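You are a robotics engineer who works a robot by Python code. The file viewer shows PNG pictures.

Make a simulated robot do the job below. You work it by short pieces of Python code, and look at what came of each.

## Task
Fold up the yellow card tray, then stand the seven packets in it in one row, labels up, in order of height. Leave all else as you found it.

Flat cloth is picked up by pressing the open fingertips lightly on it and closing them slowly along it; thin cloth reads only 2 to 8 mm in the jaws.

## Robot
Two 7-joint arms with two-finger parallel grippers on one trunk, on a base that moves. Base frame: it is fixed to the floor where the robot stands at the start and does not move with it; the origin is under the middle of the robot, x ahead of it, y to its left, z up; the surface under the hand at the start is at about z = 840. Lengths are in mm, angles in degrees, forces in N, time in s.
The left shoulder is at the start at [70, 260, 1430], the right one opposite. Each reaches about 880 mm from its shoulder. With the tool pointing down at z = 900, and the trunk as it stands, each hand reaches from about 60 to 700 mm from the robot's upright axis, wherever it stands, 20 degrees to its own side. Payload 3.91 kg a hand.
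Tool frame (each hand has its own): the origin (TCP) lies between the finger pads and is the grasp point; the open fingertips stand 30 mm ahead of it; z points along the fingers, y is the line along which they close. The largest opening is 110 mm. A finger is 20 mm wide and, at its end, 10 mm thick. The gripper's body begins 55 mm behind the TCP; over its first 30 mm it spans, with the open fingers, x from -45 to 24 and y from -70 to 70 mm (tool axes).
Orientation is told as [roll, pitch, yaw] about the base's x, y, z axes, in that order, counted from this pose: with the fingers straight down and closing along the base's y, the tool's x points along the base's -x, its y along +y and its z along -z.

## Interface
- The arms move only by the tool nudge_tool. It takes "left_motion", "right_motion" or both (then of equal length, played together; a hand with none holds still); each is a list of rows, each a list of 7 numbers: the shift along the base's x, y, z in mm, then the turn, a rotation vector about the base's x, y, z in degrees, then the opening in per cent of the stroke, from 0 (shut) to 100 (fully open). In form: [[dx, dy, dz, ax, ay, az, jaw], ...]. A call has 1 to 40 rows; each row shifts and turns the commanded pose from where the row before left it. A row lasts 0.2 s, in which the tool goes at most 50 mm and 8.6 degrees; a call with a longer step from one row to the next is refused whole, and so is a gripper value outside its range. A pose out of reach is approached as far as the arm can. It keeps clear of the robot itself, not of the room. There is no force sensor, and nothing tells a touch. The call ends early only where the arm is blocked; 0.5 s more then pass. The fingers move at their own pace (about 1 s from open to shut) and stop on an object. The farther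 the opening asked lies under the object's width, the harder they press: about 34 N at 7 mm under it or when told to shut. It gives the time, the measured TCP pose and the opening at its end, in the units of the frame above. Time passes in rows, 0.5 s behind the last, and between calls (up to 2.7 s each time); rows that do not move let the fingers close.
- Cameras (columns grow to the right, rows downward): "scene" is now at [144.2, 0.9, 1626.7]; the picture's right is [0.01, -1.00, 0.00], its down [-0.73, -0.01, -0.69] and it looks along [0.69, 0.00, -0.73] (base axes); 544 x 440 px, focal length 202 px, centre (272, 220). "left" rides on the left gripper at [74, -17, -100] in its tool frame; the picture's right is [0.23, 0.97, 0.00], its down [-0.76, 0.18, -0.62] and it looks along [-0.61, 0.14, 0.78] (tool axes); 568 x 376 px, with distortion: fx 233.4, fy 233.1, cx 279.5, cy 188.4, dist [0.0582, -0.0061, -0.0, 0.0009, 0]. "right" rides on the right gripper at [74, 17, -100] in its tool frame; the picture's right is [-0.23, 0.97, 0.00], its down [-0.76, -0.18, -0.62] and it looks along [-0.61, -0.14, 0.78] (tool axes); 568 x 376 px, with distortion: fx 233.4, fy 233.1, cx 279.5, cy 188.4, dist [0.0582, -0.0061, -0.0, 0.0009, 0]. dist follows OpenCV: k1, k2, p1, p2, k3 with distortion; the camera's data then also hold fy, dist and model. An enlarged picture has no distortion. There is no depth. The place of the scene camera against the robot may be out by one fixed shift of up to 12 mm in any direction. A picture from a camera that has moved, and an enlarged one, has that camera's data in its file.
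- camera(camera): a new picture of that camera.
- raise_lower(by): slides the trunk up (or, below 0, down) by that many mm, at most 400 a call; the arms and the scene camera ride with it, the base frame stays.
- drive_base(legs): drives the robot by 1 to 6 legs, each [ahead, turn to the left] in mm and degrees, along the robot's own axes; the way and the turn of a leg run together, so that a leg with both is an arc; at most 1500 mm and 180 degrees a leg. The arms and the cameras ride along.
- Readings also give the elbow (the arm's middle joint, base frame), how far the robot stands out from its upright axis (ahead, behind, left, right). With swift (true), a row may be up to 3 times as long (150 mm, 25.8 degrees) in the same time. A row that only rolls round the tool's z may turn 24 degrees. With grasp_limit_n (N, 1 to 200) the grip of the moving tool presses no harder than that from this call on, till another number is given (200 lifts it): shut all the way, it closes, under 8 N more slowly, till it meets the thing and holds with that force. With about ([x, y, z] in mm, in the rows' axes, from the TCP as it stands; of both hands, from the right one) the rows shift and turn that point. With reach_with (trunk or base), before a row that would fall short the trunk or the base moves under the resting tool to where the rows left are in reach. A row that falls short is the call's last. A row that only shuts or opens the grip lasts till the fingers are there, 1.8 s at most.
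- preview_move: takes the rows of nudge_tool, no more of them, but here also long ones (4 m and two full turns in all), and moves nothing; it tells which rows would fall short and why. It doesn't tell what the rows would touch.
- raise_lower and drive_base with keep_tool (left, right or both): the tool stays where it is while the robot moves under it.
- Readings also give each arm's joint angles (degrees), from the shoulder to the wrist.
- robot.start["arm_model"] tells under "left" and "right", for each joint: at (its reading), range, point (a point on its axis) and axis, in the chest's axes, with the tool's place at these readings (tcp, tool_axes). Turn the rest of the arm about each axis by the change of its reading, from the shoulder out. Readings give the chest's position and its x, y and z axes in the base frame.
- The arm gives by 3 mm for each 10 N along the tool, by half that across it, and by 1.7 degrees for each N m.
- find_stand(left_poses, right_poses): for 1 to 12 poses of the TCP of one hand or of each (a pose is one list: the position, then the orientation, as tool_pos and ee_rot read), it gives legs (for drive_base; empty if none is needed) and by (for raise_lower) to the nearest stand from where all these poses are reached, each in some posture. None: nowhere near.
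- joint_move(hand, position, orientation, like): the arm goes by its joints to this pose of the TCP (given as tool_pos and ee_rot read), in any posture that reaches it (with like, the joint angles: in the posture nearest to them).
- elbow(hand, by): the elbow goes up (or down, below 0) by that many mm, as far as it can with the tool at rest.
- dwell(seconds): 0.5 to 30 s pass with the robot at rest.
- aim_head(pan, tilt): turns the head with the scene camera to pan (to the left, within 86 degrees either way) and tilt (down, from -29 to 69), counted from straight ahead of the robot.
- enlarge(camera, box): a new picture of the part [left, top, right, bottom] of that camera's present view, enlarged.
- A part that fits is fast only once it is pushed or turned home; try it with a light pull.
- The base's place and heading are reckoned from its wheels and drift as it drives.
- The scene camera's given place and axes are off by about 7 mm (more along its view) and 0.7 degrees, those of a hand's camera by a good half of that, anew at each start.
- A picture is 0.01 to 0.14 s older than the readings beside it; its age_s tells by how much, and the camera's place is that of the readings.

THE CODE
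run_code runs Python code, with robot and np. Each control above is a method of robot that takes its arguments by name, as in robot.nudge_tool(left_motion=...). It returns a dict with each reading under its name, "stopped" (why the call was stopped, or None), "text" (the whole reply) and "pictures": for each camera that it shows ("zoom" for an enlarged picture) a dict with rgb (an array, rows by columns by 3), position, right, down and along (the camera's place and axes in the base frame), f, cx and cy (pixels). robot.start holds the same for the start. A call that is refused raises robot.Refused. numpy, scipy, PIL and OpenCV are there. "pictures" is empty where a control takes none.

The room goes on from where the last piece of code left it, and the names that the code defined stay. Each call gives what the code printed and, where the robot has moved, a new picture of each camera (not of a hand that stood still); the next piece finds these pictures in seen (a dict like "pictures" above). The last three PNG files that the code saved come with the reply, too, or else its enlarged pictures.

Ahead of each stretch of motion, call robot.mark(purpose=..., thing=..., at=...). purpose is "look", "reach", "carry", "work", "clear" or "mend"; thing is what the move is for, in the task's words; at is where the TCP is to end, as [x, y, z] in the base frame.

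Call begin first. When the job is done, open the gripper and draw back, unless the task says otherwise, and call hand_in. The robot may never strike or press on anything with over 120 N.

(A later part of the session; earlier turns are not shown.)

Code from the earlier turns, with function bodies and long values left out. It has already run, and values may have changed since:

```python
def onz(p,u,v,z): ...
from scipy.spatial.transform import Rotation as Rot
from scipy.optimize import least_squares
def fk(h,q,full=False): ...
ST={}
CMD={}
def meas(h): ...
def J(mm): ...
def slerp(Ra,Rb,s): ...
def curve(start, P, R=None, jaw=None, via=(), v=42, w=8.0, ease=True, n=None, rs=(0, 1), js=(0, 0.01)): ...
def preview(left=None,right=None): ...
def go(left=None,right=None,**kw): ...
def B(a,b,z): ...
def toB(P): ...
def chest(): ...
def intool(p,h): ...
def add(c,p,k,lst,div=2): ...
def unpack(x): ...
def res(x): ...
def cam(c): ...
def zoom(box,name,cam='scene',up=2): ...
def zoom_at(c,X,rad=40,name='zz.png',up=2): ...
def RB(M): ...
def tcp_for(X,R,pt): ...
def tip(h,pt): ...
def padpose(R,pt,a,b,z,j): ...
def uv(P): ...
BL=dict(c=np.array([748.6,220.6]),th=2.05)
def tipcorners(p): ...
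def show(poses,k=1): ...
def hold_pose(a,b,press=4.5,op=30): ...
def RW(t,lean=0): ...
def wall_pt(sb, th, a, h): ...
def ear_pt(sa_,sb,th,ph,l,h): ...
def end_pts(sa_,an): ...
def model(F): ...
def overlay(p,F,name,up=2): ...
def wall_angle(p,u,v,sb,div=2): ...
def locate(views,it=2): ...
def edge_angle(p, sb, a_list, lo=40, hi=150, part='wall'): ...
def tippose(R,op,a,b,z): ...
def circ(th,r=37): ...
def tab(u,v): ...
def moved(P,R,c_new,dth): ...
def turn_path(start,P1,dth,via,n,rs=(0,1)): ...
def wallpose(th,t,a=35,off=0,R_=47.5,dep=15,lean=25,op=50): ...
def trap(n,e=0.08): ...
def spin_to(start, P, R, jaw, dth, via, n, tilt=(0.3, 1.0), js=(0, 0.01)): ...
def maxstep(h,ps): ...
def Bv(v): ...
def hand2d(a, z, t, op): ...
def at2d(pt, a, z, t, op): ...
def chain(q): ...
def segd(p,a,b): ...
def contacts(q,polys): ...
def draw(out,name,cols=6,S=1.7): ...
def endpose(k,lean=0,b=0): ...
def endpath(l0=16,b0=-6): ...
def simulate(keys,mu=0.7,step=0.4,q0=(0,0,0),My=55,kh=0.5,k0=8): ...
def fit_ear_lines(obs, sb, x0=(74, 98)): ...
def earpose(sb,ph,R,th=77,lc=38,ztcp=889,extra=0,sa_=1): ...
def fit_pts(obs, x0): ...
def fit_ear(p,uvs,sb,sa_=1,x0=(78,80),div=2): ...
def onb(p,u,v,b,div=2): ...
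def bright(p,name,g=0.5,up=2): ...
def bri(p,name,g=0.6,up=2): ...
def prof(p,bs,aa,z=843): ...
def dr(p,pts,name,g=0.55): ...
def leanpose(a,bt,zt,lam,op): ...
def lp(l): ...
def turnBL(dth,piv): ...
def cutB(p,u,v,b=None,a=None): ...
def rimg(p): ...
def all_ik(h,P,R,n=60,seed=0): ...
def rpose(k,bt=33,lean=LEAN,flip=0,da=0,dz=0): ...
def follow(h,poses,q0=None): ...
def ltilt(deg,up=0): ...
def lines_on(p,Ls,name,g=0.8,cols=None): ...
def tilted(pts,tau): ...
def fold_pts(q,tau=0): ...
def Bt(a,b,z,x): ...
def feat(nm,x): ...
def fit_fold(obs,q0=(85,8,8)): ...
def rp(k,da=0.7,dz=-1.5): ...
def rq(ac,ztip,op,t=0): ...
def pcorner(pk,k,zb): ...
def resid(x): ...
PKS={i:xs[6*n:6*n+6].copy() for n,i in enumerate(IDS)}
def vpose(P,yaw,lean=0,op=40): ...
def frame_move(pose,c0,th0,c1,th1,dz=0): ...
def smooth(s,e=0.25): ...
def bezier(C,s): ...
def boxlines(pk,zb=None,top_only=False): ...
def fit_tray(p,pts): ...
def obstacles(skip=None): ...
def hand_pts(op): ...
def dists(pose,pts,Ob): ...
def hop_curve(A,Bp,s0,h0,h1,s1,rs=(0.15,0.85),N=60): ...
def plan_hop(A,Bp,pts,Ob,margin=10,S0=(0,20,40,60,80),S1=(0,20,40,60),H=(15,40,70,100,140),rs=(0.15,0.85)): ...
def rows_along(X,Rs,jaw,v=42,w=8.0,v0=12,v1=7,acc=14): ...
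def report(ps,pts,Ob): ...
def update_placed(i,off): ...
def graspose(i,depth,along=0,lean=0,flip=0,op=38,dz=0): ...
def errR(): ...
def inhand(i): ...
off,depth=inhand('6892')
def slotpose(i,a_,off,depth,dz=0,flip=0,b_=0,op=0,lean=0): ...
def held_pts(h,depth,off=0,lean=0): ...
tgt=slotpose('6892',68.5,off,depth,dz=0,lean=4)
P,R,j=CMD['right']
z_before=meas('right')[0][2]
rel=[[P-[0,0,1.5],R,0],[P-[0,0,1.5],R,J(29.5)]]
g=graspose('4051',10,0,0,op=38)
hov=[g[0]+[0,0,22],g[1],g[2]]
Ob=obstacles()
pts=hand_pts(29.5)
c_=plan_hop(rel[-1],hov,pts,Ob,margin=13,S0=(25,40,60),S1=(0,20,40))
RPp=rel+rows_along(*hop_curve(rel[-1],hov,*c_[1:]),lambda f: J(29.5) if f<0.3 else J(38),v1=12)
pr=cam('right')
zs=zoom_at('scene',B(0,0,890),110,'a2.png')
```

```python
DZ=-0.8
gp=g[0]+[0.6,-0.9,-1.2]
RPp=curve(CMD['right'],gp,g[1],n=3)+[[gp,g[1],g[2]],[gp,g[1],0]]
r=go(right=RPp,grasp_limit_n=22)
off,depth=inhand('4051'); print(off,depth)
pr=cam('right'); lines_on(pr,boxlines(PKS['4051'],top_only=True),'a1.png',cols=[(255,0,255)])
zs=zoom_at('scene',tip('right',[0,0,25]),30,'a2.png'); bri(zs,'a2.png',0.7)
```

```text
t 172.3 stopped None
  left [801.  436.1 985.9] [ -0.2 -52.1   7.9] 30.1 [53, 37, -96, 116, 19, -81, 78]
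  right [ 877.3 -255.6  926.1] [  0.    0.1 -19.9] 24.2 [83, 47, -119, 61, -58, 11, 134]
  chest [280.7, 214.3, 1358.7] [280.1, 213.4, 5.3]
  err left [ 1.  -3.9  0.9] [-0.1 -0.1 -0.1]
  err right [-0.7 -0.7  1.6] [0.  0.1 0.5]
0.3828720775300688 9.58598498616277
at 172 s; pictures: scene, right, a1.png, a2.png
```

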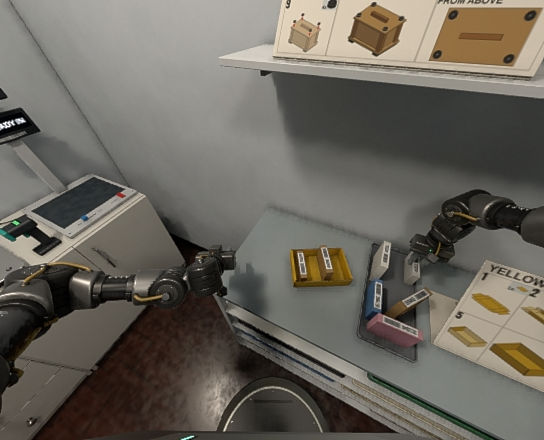

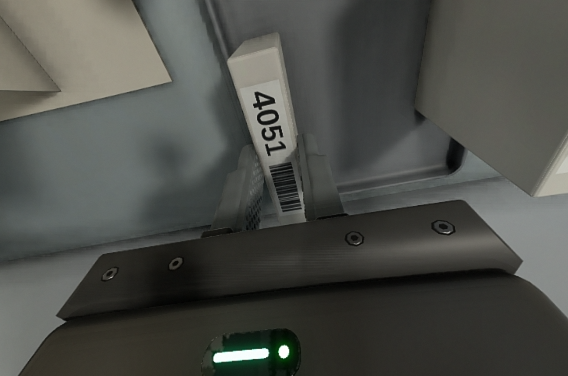

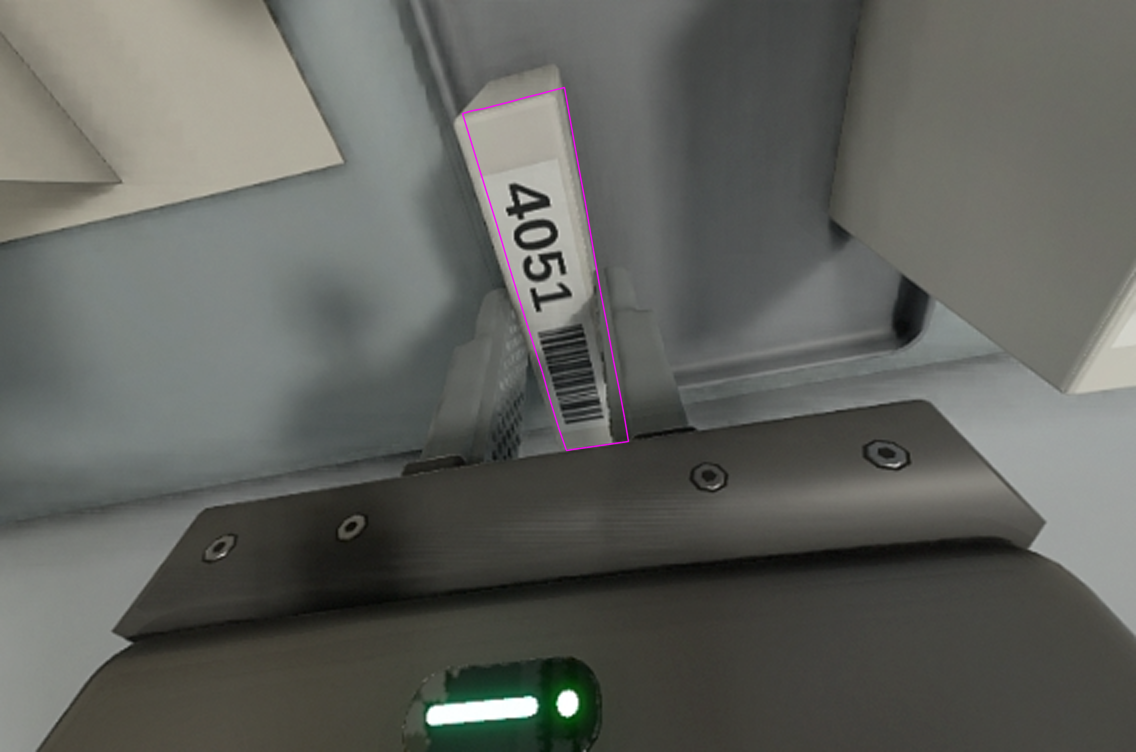

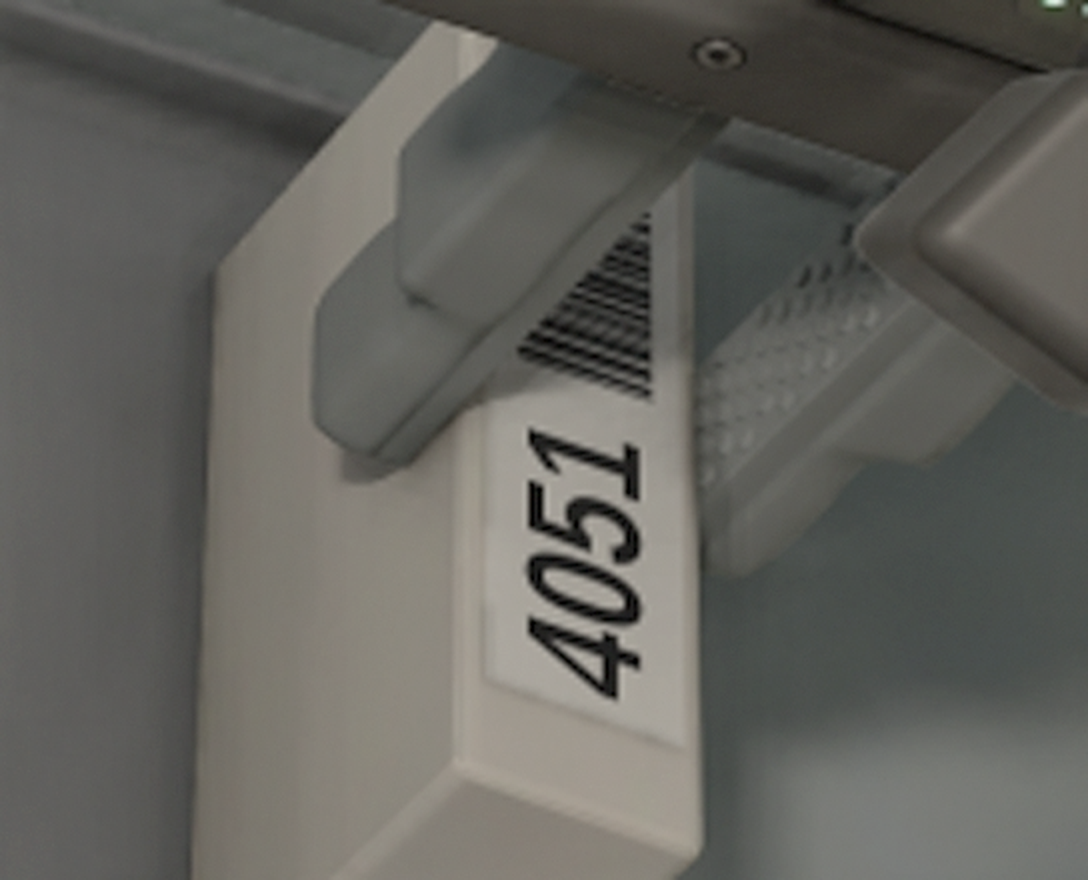

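```python
def carry(i,a_,dz=4,lean=0,flip=0,margin=12,S0=(20,40,60,80,100),S1=(40,55,70,85),cor=(0.8,0.3,-1.2),rs=(0.15,0.85),run=True):
    global Ob,pts,tgt,RPp
    Ob=obstacles(i); pts=np.r_[hand_pts(24.2),held_pts(PKS[i][3],depth,off,lean)]
    tgt=slotpose(i,a_,off,depth,dz=dz,lean=lean,flip=flip); tgt[0]=tgt[0]+cor
    c_=plan_hop(CMD['right'],tgt,pts,Ob,margin=margin,S0=S0,S1=S1,rs=rs); print(c_)
    RPp=rows_along(*hop_curve(CMD['right'],tgt,*c_[1:],rs=rs),0); report(RPp,pts,Ob)
    return preview(right=RPp)
def look(rad=85,a_=20):
    global pr,zs
    print('tip',toB(tip('right',[0,0,30])).round(1))
    pr=cam('right'); bri(pr,'a1.png',0.8)
    zs=zoom_at('scene',B(a_,0,895),rad,'a2.png'); bri(zs,'a2.png',0.8)
print({i:toB(np.r_[PKS[i][:2],0])[:2].round(1) for i in('4998','6892')})
_=carry('4051',38)
```

```text
{'4998': array([-16.6,  -1.4]), '6892': array([67.9, -0.7])}
(np.float64(562.4487689796981), 20, 140, 140, 55)
rows 17 max step (np.float64(39.6), np.float64(3.61)) top tip z 1041 {'7839': np.float64(13.4), '6892': np.float64(3.7), '4998': np.float64(15.9), 'wN': np.float64(8.3), 'wF': np.float64(6.7), 'sign': np.float64(23.9)}
17 rows: every row is in reach
at 172 s; pictures: scene
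```

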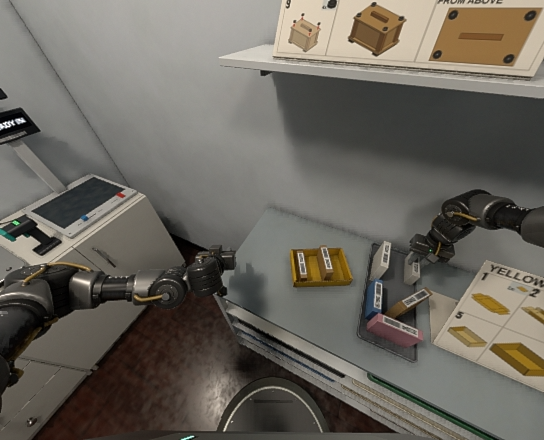

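```python
robot.mark(purpose='carry',thing='packet 4051',at=[float(x_) for x_ in slotpose('4051',57.3,off,depth)[0]])
r=go(right=RPp); look(80,35)
```

```text
t 176.1 stopped None
  left [801.  436.2 985.8] [ -0.2 -52.1   7.9] 30.1 [53, 37, -98, 116, 18, -81, 79]
  right [845.9 129.5 930.6] [-0.1  0.3  8.2] 23.8 [84, 12, -116, 76, -62, 0, 153]
  chest [280.5, 213.6, 1360.9] [280.1, 213.4, 5.3]
  err left [ 1.  -3.8  0.8] [-0.1 -0.1 -0.1]
  err right [ 0.1 -0.6  2.5] [-0.1  0.3  0.3]
tip [ 37.5   1.1 900.6]
at 176 s; pictures: scene, right, a1.png, a2.png
```

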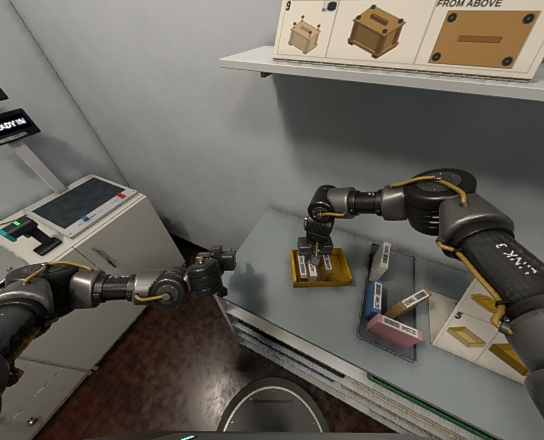

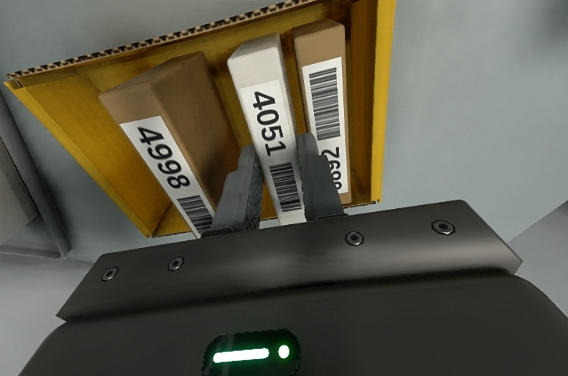

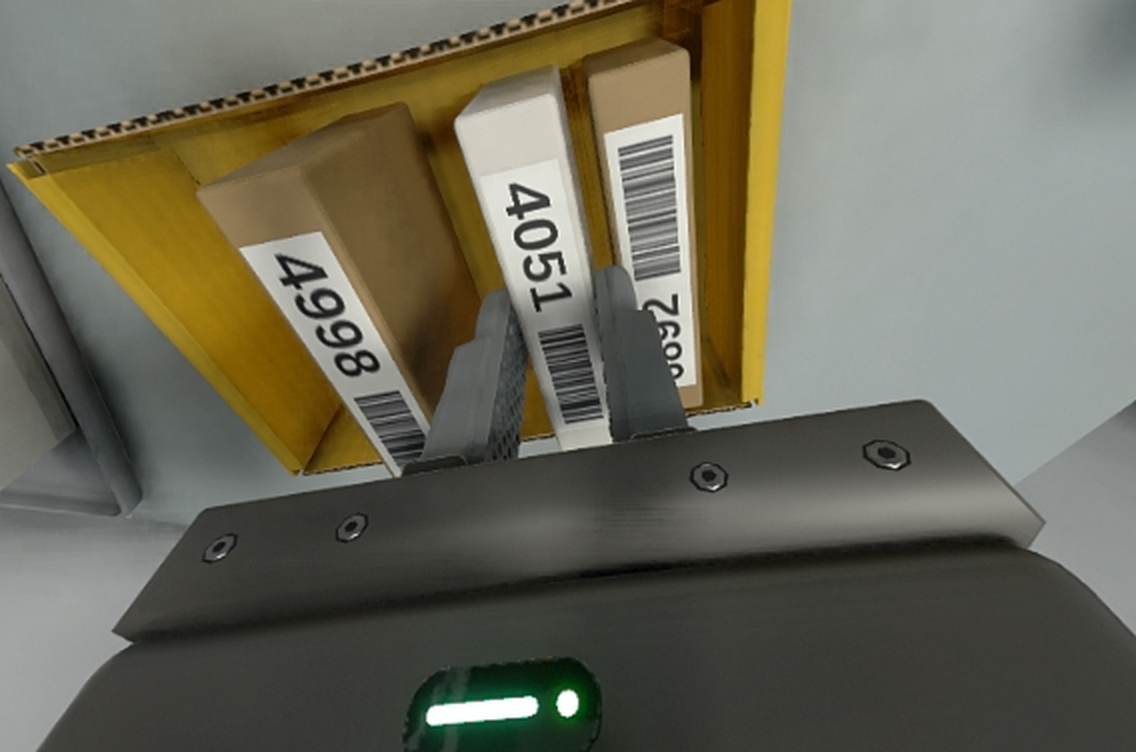

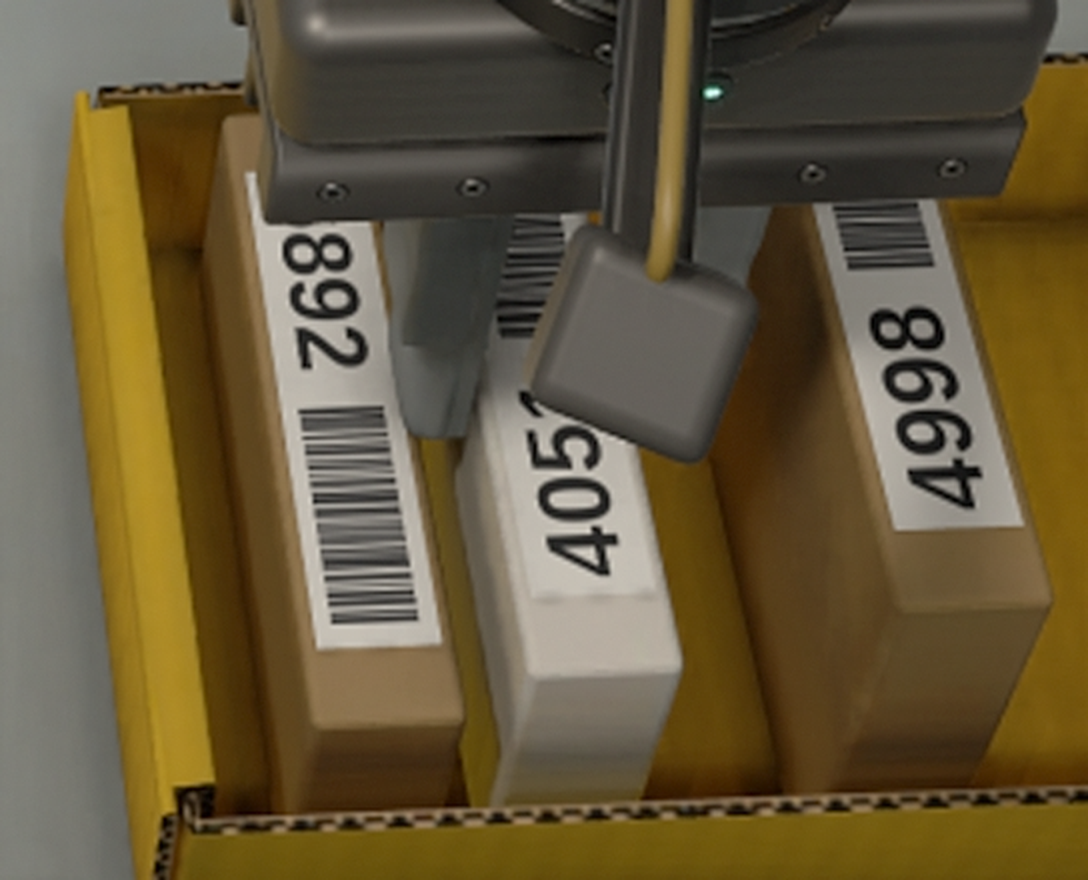

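```python
ea=B(1,0,0)-B(0,0,0)
def slide_set(a_to,dz_slide,dz_set,step=5):
    P,R,j=CMD['right']; d=a_to-toB(tip('right',[0,0,30]))[0]; n=max(2,int(np.ceil(abs(d)/step))+1)
    ps=[[P+ea*d*smooth(k/n,0.3)-[0,0,dz_slide*min(1,2*k/n)],R,0] for k in range(1,n+1)]
    return ps+[[P+ea*d-[0,0,(dz_slide+dz_set)/2],R,0],[P+ea*d-[0,0,dz_set],R,0]]
r=go(right=slide_set(56.8,2,6.3)); look(80,35)
```

```text
t 177.8 stopped None
  left [800.6 438.8 985.9] [ -0.1 -52.3   7.9] 30.1 [54, 37, -98, 116, 19, -80, 80]
  right [843.  148.  926.7] [-0.2  0.1  8.1] 23.8 [83, 9, -115, 74, -63, 0, 154]
  chest [278.9, 212.1, 1361.9] [280.1, 213.4, 5.3]
  err left [ 0.6 -1.2  0.9] [-0.  -0.3 -0. ]
  err right [-0.1 -1.2  4.9] [-0.2  0.1  0.2]
tip [ 56.2   0.9 896.7]
at 178 s; pictures: scene, right, a1.png, a2.png
```

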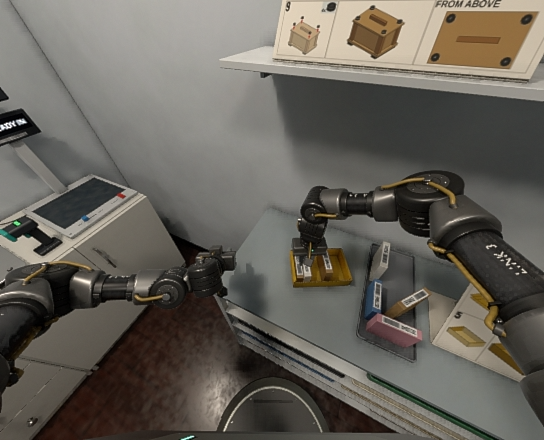

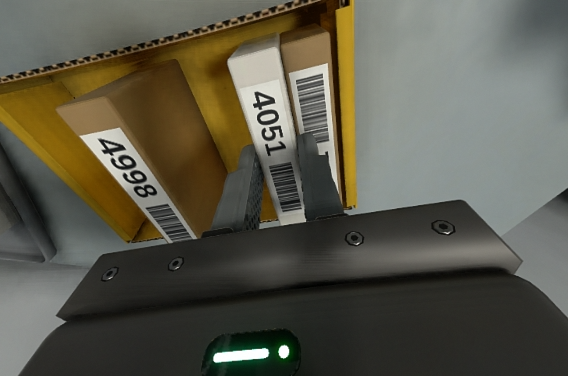

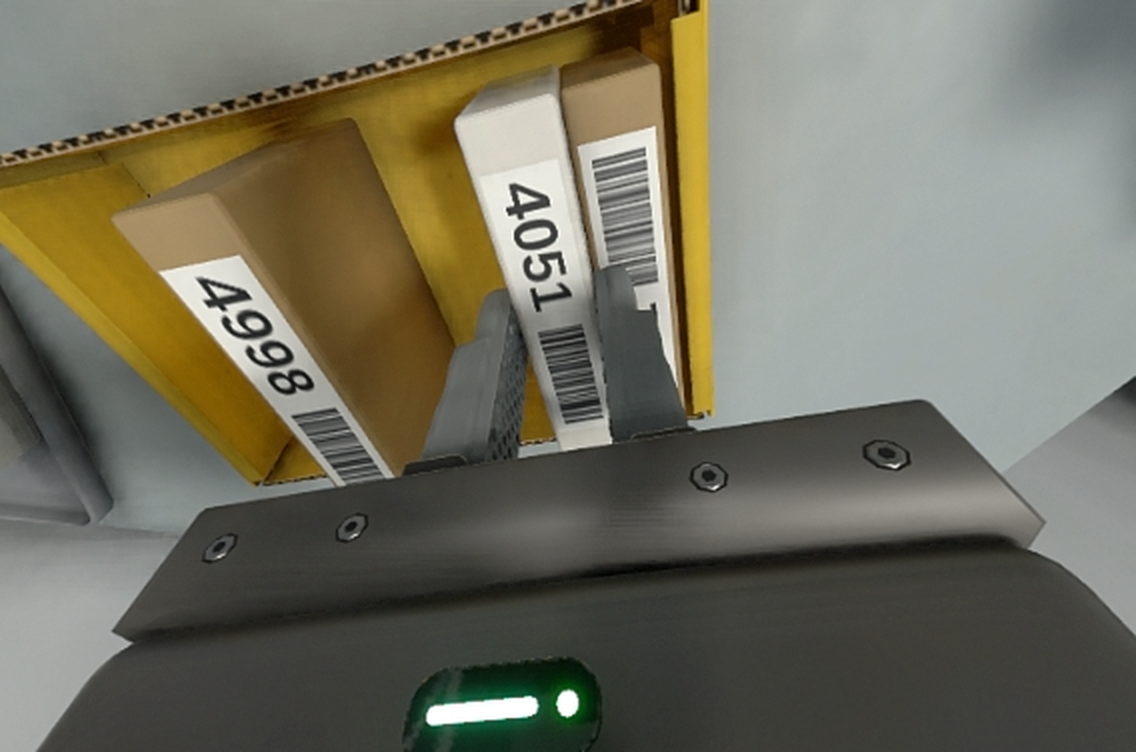

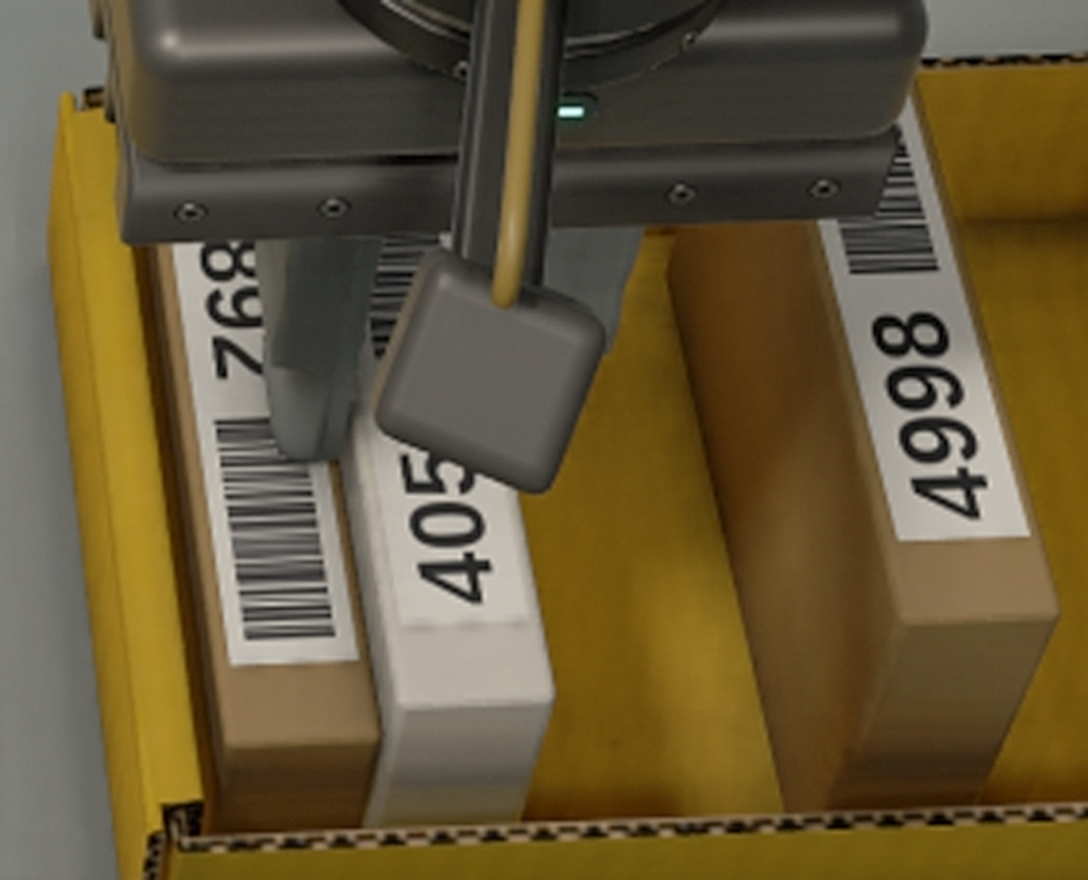

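```python
def setpk(i,a_): 
    b_=toB(np.r_[PKS[i][:2],0])[1]; PKS[i][:2]=B(a_,b_,0)[:2]
update_placed('4051',off); setpk('6892',56.2+24.6)
def to_next(i,flip=0,along=0,lean=0,op=38,depth_=10,up=2.0,hover=22,margin=13,S0=(15,30,50),S1=(0,20,40),rs=(0.15,0.85)):
    global g,RPp,Prel
    P,R,j=CMD['right']; Prel=P
    rel=[[P+[0,0,up],R,0],[P+[0,0,up],R,J(31)]]
    g=graspose(i,depth_,along,lean,flip,op=op); hov=[g[0]+[0,0,hover],g[1],g[2]]
    Ob=obstacles(); A=[rel[-1][0]+[0,0,3],R,J(31)]
    c_=plan_hop(A,hov,hand_pts(op),Ob,margin=margin,S0=S0,S1=S1,rs=rs); print(c_)
    RPp=rel+rows_along(*hop_curve(A,hov,*c_[1:],rs=rs),lambda f: J(31) if f<0.25 else J(op),v0=9,v1=12); report(RPp[3:],hand_pts(op),Ob)
    print('at grasp',{k:round(v,1) for k,v in dists(g,hand_pts(op),Ob).items() if v<30})
    return preview(right=RPp+[g])
_=to_next('8786')
```

```text
4051 now at [56.2  0.5] yaw 0.2
(np.float64(309.123950157019), 15, 70, 40, 0)
rows 9 max step (np.float64(42.1), np.float64(4.25)) top tip z 962 {'4998': np.float64(22.4), '8786': np.float64(13.7), '5945': np.float64(16.1)}
at grasp {'8786': np.float64(6.6), '5945': np.float64(13.4)}
13 rows: right hand would fall short: row 10 (row 10: joint 5, 7 at its end (1 is at the shoulder); short by 19.0 mm and 3.0 degrees; another posture of the arm reaches the last pose; with reach_with the robot looks for a place from which the rows are in reach)
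at 178 s; pictures: scene
```

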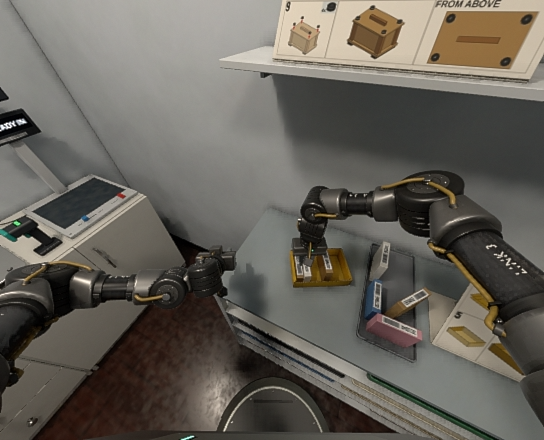

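```python
qn=np.array(ST['right_joint angles'])
def ik_free7(P,R,q3,dz=0):
    c,A=chest(); c=c+[0,0,dz]; Pc=A.T@(np.array(P)-c); Ac=A.T@R
    def f(x):
        qq=np.insert(x,2,q3); p,a=fk('right',qq); return np.r_[p-Pc,Rot.from_matrix(a@Ac.T).as_rotvec()*300]
    r_=least_squares(f,[80,45,105,-65,-10,165]); return np.insert(r_.x,2,q3).round().astype(int).tolist()
for along,lean,dz in((0,0,0),(20,0,0),(0,8,0),(0,-8,0),(0,0,60)):
    g_=graspose('8786',10,along,lean); print(along,lean,dz,[ik_free7(g_[0],g_[1],q3,dz) for q3 in(-120,-105,-90)])
_=to_next('8786',along=8,rs=(0.45,1.0))
```

```text
0 0 0 [[85, 47, -120, 111, -60, -14, 173], [76, 49, -105, 110, -69, -17, 171], [67, 50, -90, 109, -78, -20, 169]]
20 0 0 [[86, 46, -120, 107, -59, -12, 170], [77, 49, -105, 106, -68, -15, 168], [68, 49, -90, 105, -77, -18, 165]]
0 8 0 [[84, 47, -120, 117, -60, -26, 178], [75, 50, -105, 116, -69, -28, 176], [65, 51, -90, 115, -78, -30, 174]]
0 -8 0 [[86, 45, -120, 104, -60, -3, 169], [77, 48, -105, 103, -70, -6, 166], [68, 49, -90, 102, -79, -10, 164]]
0 0 60 [[77, 44, -120, 103, -54, -17, 168], [69, 47, -105, 102, -62, -20, 164], [60, 48, -90, 101, -71, -24, 161]]
(np.float64(308.1142800454851), 15, 70, 40, 0)
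rows 9 max step (np.float64(43.7), np.float64(5.41)) top tip z 962 {'4998': np.float64(23.5), '8786': np.float64(13.7), '5945': np.float64(21.5)}
at grasp {'8786': np.float64(6.6), '5945': np.float64(19.0)}
13 rows: every row is in reach
at 178 s; pictures: scene
```

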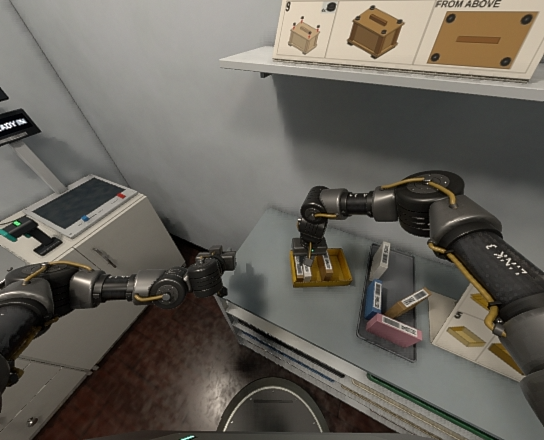

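```python
r=to_next('8786',along=12,lean=-4,rs=(0.45,1.0))
def run_next(prev,i,show):
    global pr,zs
    robot.mark(purpose='clear',thing='packet '+prev,at=[float(x_) for x_ in RPp[3][0]])
    robot.mark(purpose='reach',thing='packet '+i,at=[float(x_) for x_ in g[0]])
    r=go(right=RPp)
    pr=cam('right'); lines_on(pr,sum([boxlines(PKS[k],top_only=True) for k in show],[]),'a1.png',cols=[(255,0,255)])
    zs=zoom_at('scene',B(0,0,895),110,'a2.png'); bri(zs,'a2.png',0.85)
if 'every row' in r['text']: run_next('4051','8786',('8786','7839','5945'))
```

```text
(np.float64(307.50012438923756), 15, 70, 40, 0)
rows 9 max step (np.float64(43.7), np.float64(5.5)) top tip z 962 {'4998': np.float64(23.5), '8786': np.float64(13.1)}
at grasp {'8786': np.float64(6.6), '5945': np.float64(24.2)}
13 rows: every row is in reach
t 180.9 stopped None
  left [801.1 438.2 984.6] [ -0.1 -52.1   7.9] 30.1 [54, 37, -98, 116, 19, -80, 80]
  right [747.1 -85.6 960.5] [  0.    4.3 -16.6] 38.0 [87, 48, -116, 108, -64, -6, 170]
  chest [280.3, 213.7, 1362.0] [280.1, 213.4, 5.3]
  err left [ 1.1 -1.8 -0.4] [-0.  -0.1 -0. ]
  err right [-1.4 -2.1  0.7] [0.1 0.3 0.1]
at 181 s; pictures: scene, right, a1.png, a2.png
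```

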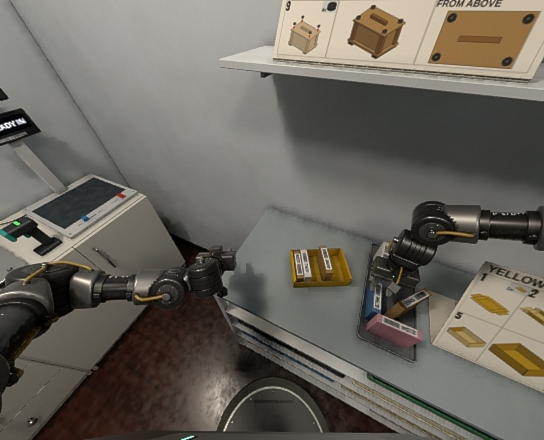

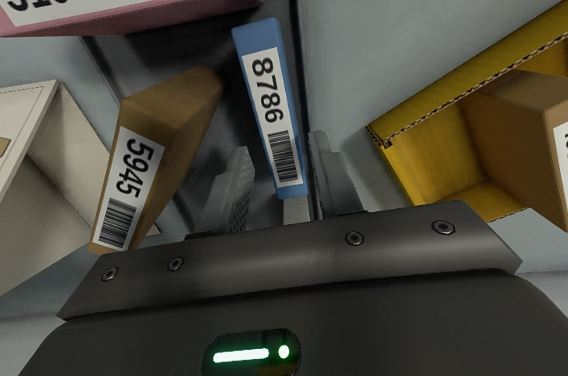

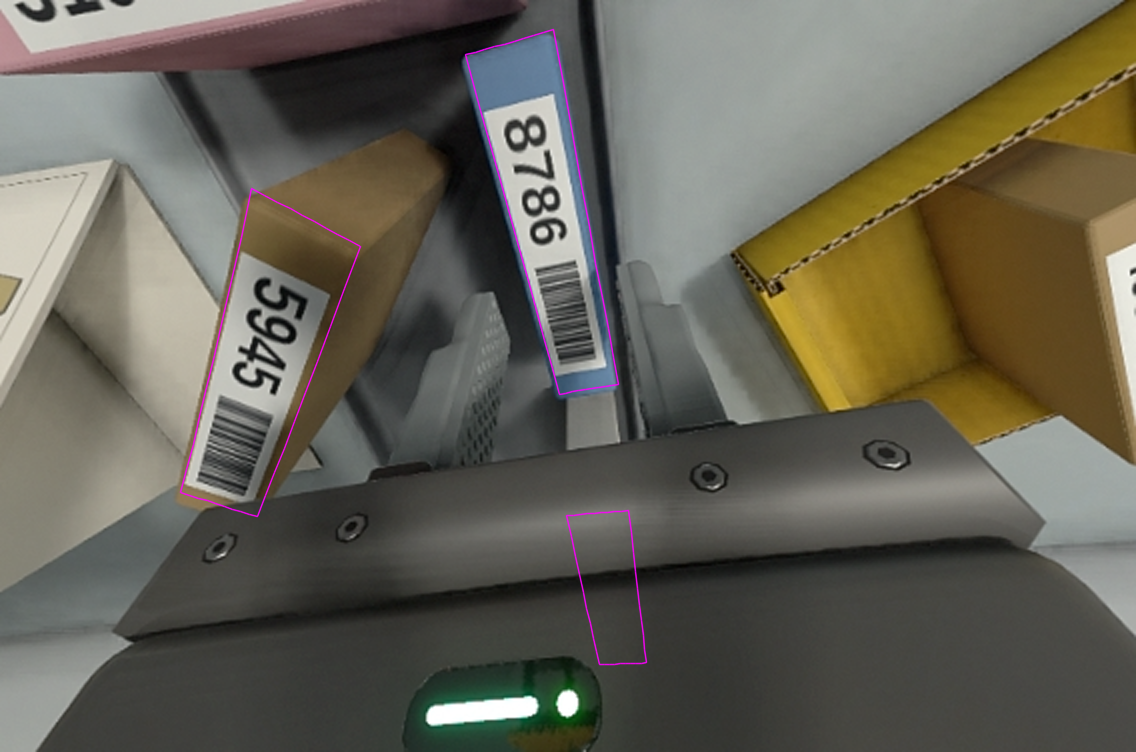

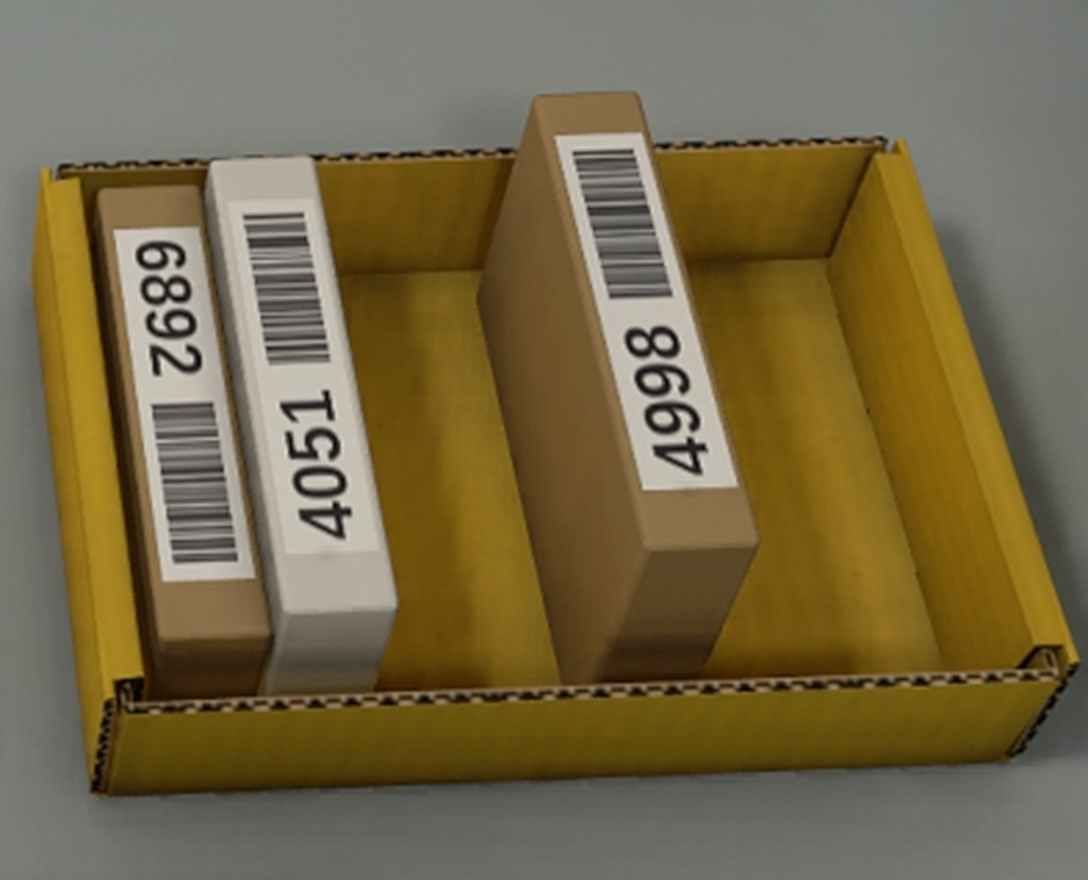

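```python
def grip(i):
    global off,depth
    e_=errR(); gp=g[0]-e_*[0.7,0.7,0]+[0,0,-1.2]
    r=go(right=curve(CMD['right'],gp,g[1],n=3)+[[gp,g[1],g[2]],[gp,g[1],0]])
    off,depth=inhand(i); print('off,depth',round(off,1),round(depth,1))
grip('8786')
DZ=0.3
_=carry('8786',27.5,lean=-4,rs=(0.0,0.6),cor=(0.3,0.6,-1.8))
```

```text
t 182.9 stopped None
  left [800.9 438.3 984.7] [ -0.1 -52.1   7.9] 30.1 [54, 37, -98, 116, 19, -80, 80]
  right [748.  -82.8 937.3] [ -0.1   4.3 -16.5] 24.0 [84, 47, -117, 105, -62, -8, 169]
  chest [280.1, 213.8, 1362.0] [280.1, 213.4, 5.3]
  err left [ 0.9 -1.7 -0.3] [-0.  -0.1 -0. ]
  err right [-1.4 -0.7  0.7] [-0.   0.3  0.2]
off,depth 11.2 10.5
(np.float64(378.8650288289554), 20, 70, 70, 70)
rows 12 max step (np.float64(40.4), np.float64(5.9)) top tip z 1012 {'6892': np.float64(23.5), '4998': np.float64(6.1), '4051': np.float64(3.2), '3104': np.float64(11.8), 'wN': np.float64(7.9), 'wF': np.float64(7.1), 'rimL': np.float64(5.1)}
12 rows: every row is in reach
at 183 s; pictures: scene, right
```

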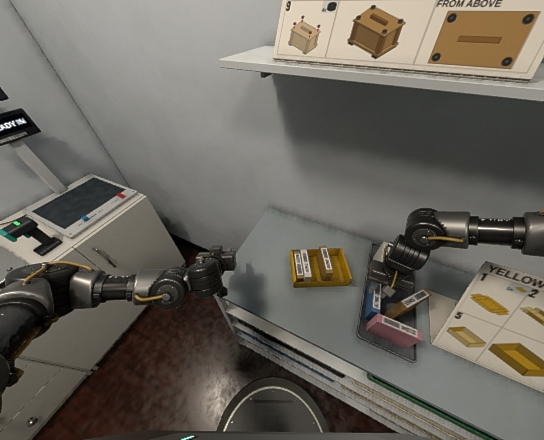

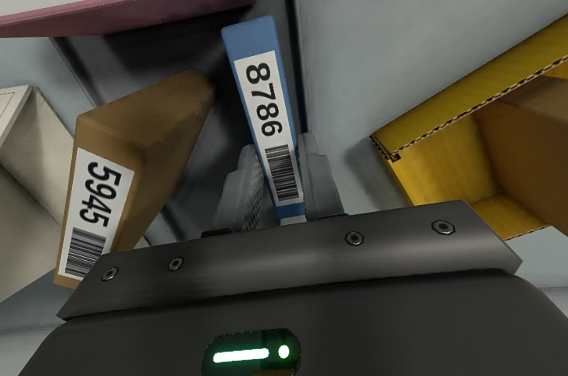

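```python
def lagged(ps,tau=0.15):
    P,R=CMD['right'][0].copy(),CMD['right'][1].copy(); prev=CMD['right']; out=[]
    for p in ps+[ps[-1]]*3:
        for k in range(1,6):
            tP=prev[0]+(p[0]-prev[0])*k/5; tR=slerp(prev[1],p[1],k/5); f=1-np.exp(-0.04/tau)
            P=P+(tP-P)*f; R=slerp(R,tR,f); out.append([P,R])
        prev=p
    return out
def lagrep(ps,pts,Ob):
    D=[dists(p,pts,Ob) for p in lagged(ps)]; print('  lagged',{k:round(min(d[k] for d in D),1) for k in Ob if min(d[k] for d in D)<25})
hp_=held_pts(PKS['8786'][3],depth,off,-4)
lagrep(RPp,hp_,Ob)
RPp=rows_along(*hop_curve(CMD['right'],tgt,30,80,70,80,rs=(0.0,0.6)),0); report(RPp,hp_,Ob); lagrep(RPp,hp_,Ob); r=preview(right=RPp)
```

```text
lagged {'4998': np.float64(5.6), '4051': np.float64(3.2), '3104': np.float64(11.8), 'wN': np.float64(6.5), 'wF': np.float64(7.1), 'wR': np.float64(23.6), 'rimL': np.float64(3.7)}
rows 13 max step (np.float64(39.2), np.float64(5.95)) top tip z 1025 {'4998': np.float64(19.6), '4051': np.float64(3.2), '3104': np.float64(11.8), 'wN': np.float64(7.9), 'wF': np.float64(7.1), 'rimL': np.float64(5.0)}
  lagged {'4998': np.float64(11.3), '4051': np.float64(3.2), '3104': np.float64(11.8), 'wN': np.float64(7.1), 'wF': np.float64(7.1), 'rimL': np.float64(4.6)}
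13 rows: every row is in reach
at 183 s; pictures: scene
```

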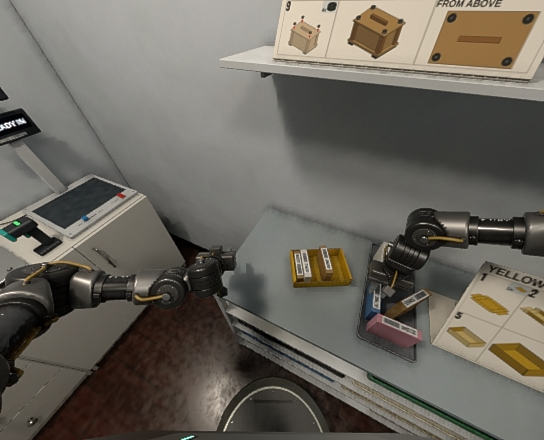

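```python
robot.mark(purpose='carry',thing='packet 8786',at=[float(x_) for x_ in slotpose('8786',31.7,off,depth,lean=-4)[0]])
r=go(right=RPp); look(80,25)
```

```text
t 185.9 stopped None
  left [801.1 438.1 984.7] [ -0.1 -52.1   7.9] 30.1 [54, 37, -98, 116, 18, -80, 80]
  right [859.6 120.7 940.8] [-0.2  4.   7.8] 24.0 [85, 10, -117, 70, -64, 8, 149]
  chest [280.4, 213.5, 1362.2] [280.1, 213.4, 5.3]
  err left [ 1.1 -1.9 -0.3] [-0.  -0.1 -0. ]
  err right [ 0.1 -1.1  1. ] [-0.2 -0.  -0.1]
tip [ 26.9  11.5 910.9]
at 186 s; pictures: scene, right, a1.png, a2.png
```

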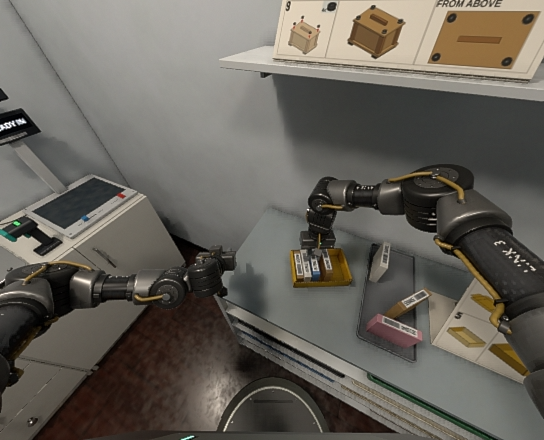

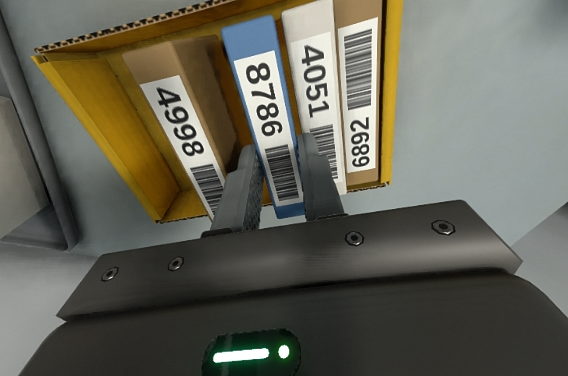

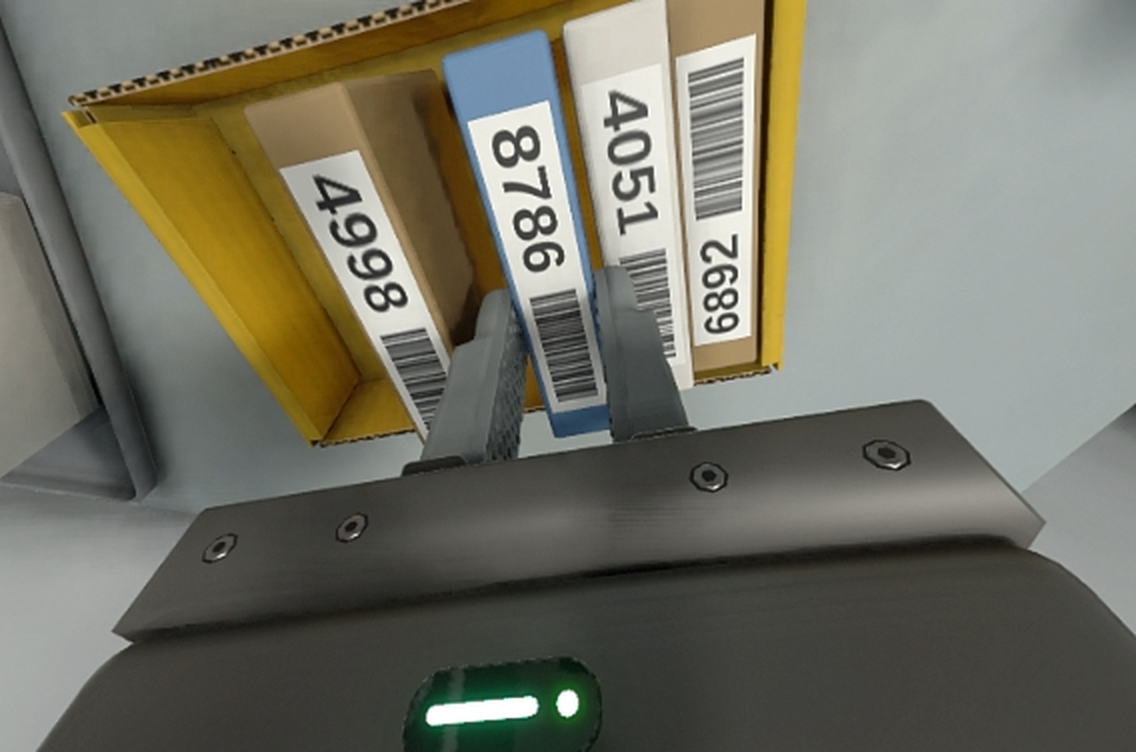

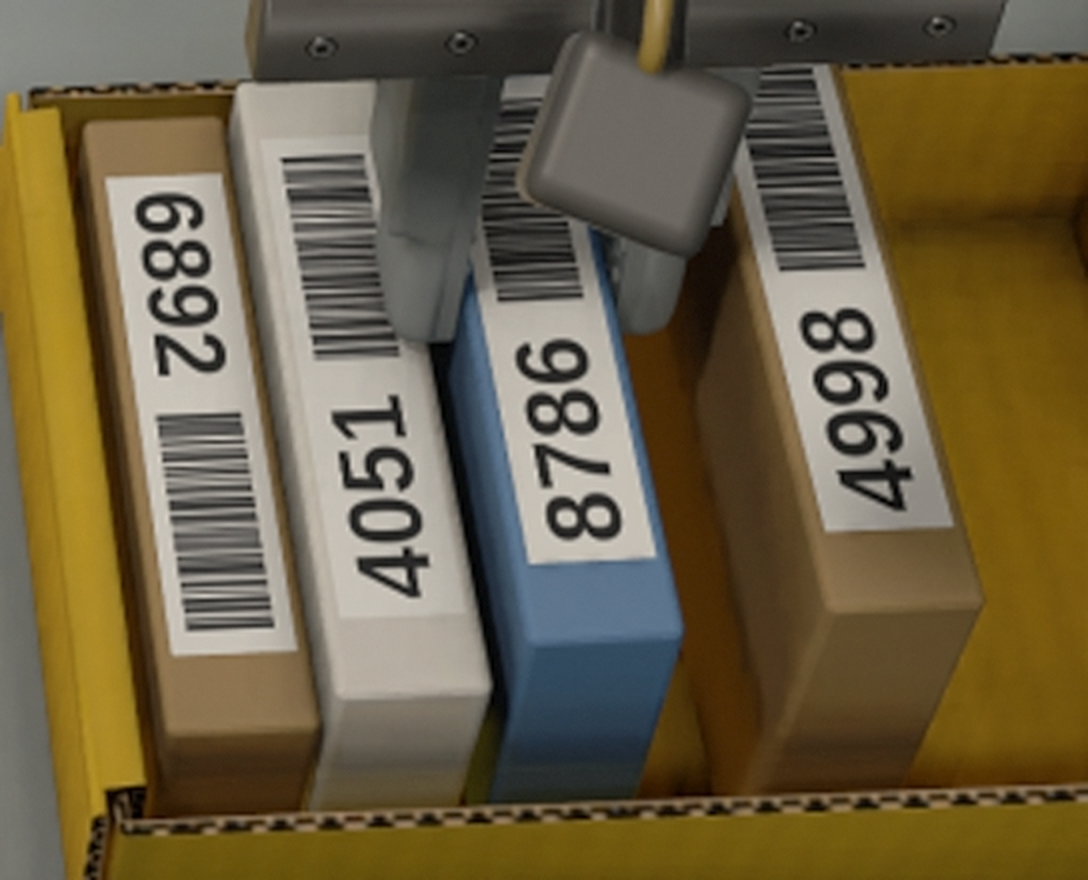

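```python
r=go(right=slide_set(31.5,0.5,5.2)); print('tip',toB(tip('right',[0,0,30])).round(1))
update_placed('8786',off)
r=to_next('3104',flip=1,rs=(0.1,0.95)); lagrep(RPp,hand_pts(38),obstacles())
```

```text
t 187.0 stopped None
  left [800.5 438.5 986.2] [ -0.1 -52.1   7.9] 30.1 [54, 37, -98, 116, 18, -80, 80]
  right [859.2 125.5 938.3] [-0.3  3.7  7.9] 23.9 [84, 10, -116, 69, -64, 7, 149]
  chest [280.2, 213.6, 1361.7] [280.1, 213.4, 5.3]
  err left [ 0.5 -1.5  1.2] [-0.  -0.1 -0. ]
  err right [ 0.4 -0.9  3.7] [-0.3 -0.3 -0. ]
tip [ 31.6  12.  908.4]
8786 now at [31.6  0.8] yaw -0.0
(np.float64(385.8606398266482), 15, 40, 100, 0)
rows 12 max step (np.float64(39.7), np.float64(7.3)) top tip z 998 {'4998': np.float64(11.0), '8786': np.float64(21.5), '5945': np.float64(11.8), '3104': np.float64(13.7)}
at grasp {'5945': np.float64(7.9), '3104': np.float64(6.6)}
16 rows: every row is in reach
  lagged {'6892': np.float64(11.8), '4998': np.float64(3.8), '4051': np.float64(-1.6), '8786': np.float64(5.5), '5945': np.float64(11.2), '3104': np.float64(13.8)}
at 187 s; pictures: scene, right
```

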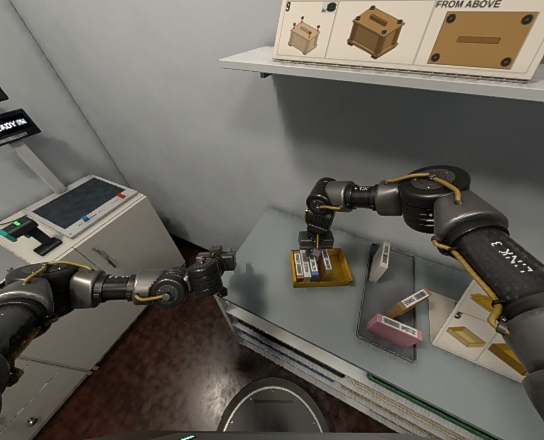

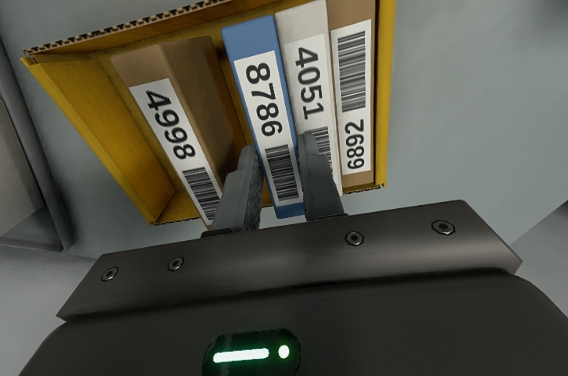

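```python
r=to_next('3104',flip=1,rs=(0.1,0.95),S0=(30,)); lagrep(RPp,hand_pts(34),obstacles())
if 'every row' in r['text']: run_next('8786','3104',('3104','5945'))
```

```text
(np.float64(399.49474599209697), 30, 40, 100, 0)
rows 12 max step (np.float64(42.8), np.float64(7.7)) top tip z 1002 {'4998': np.float64(19.1), '5945': np.float64(11.8), '3104': np.float64(13.7)}
at grasp {'5945': np.float64(7.9), '3104': np.float64(6.6)}
16 rows: every row is in reach
  lagged {'6892': np.float64(13.0), '4998': np.float64(5.8), '4051': np.float64(-1.6), '8786': np.float64(3.5), '5945': np.float64(13.0), '3104': np.float64(13.0)}
t 190.9 stopped None
  left [801.3 438.7 986. ] [ -0.1 -52.1   7.9] 30.1 [53, 37, -97, 116, 18, -81, 80]
  right [ 638.4 -107.6  983. ] [ 0.  -0.1 70.8] 38.1 [92, 57, -126, 135, -64, -22, 97]
  chest [281.0, 212.4, 1359.4] [280.1, 213.4, 5.3]
  err left [ 1.3 -1.3  1. ] [-0.  -0.1 -0. ]
  err right [-1.2 -0.5  1.8] [ 0.1 -0.   0. ]
at 191 s; pictures: scene, right, a1.png, a2.png
```

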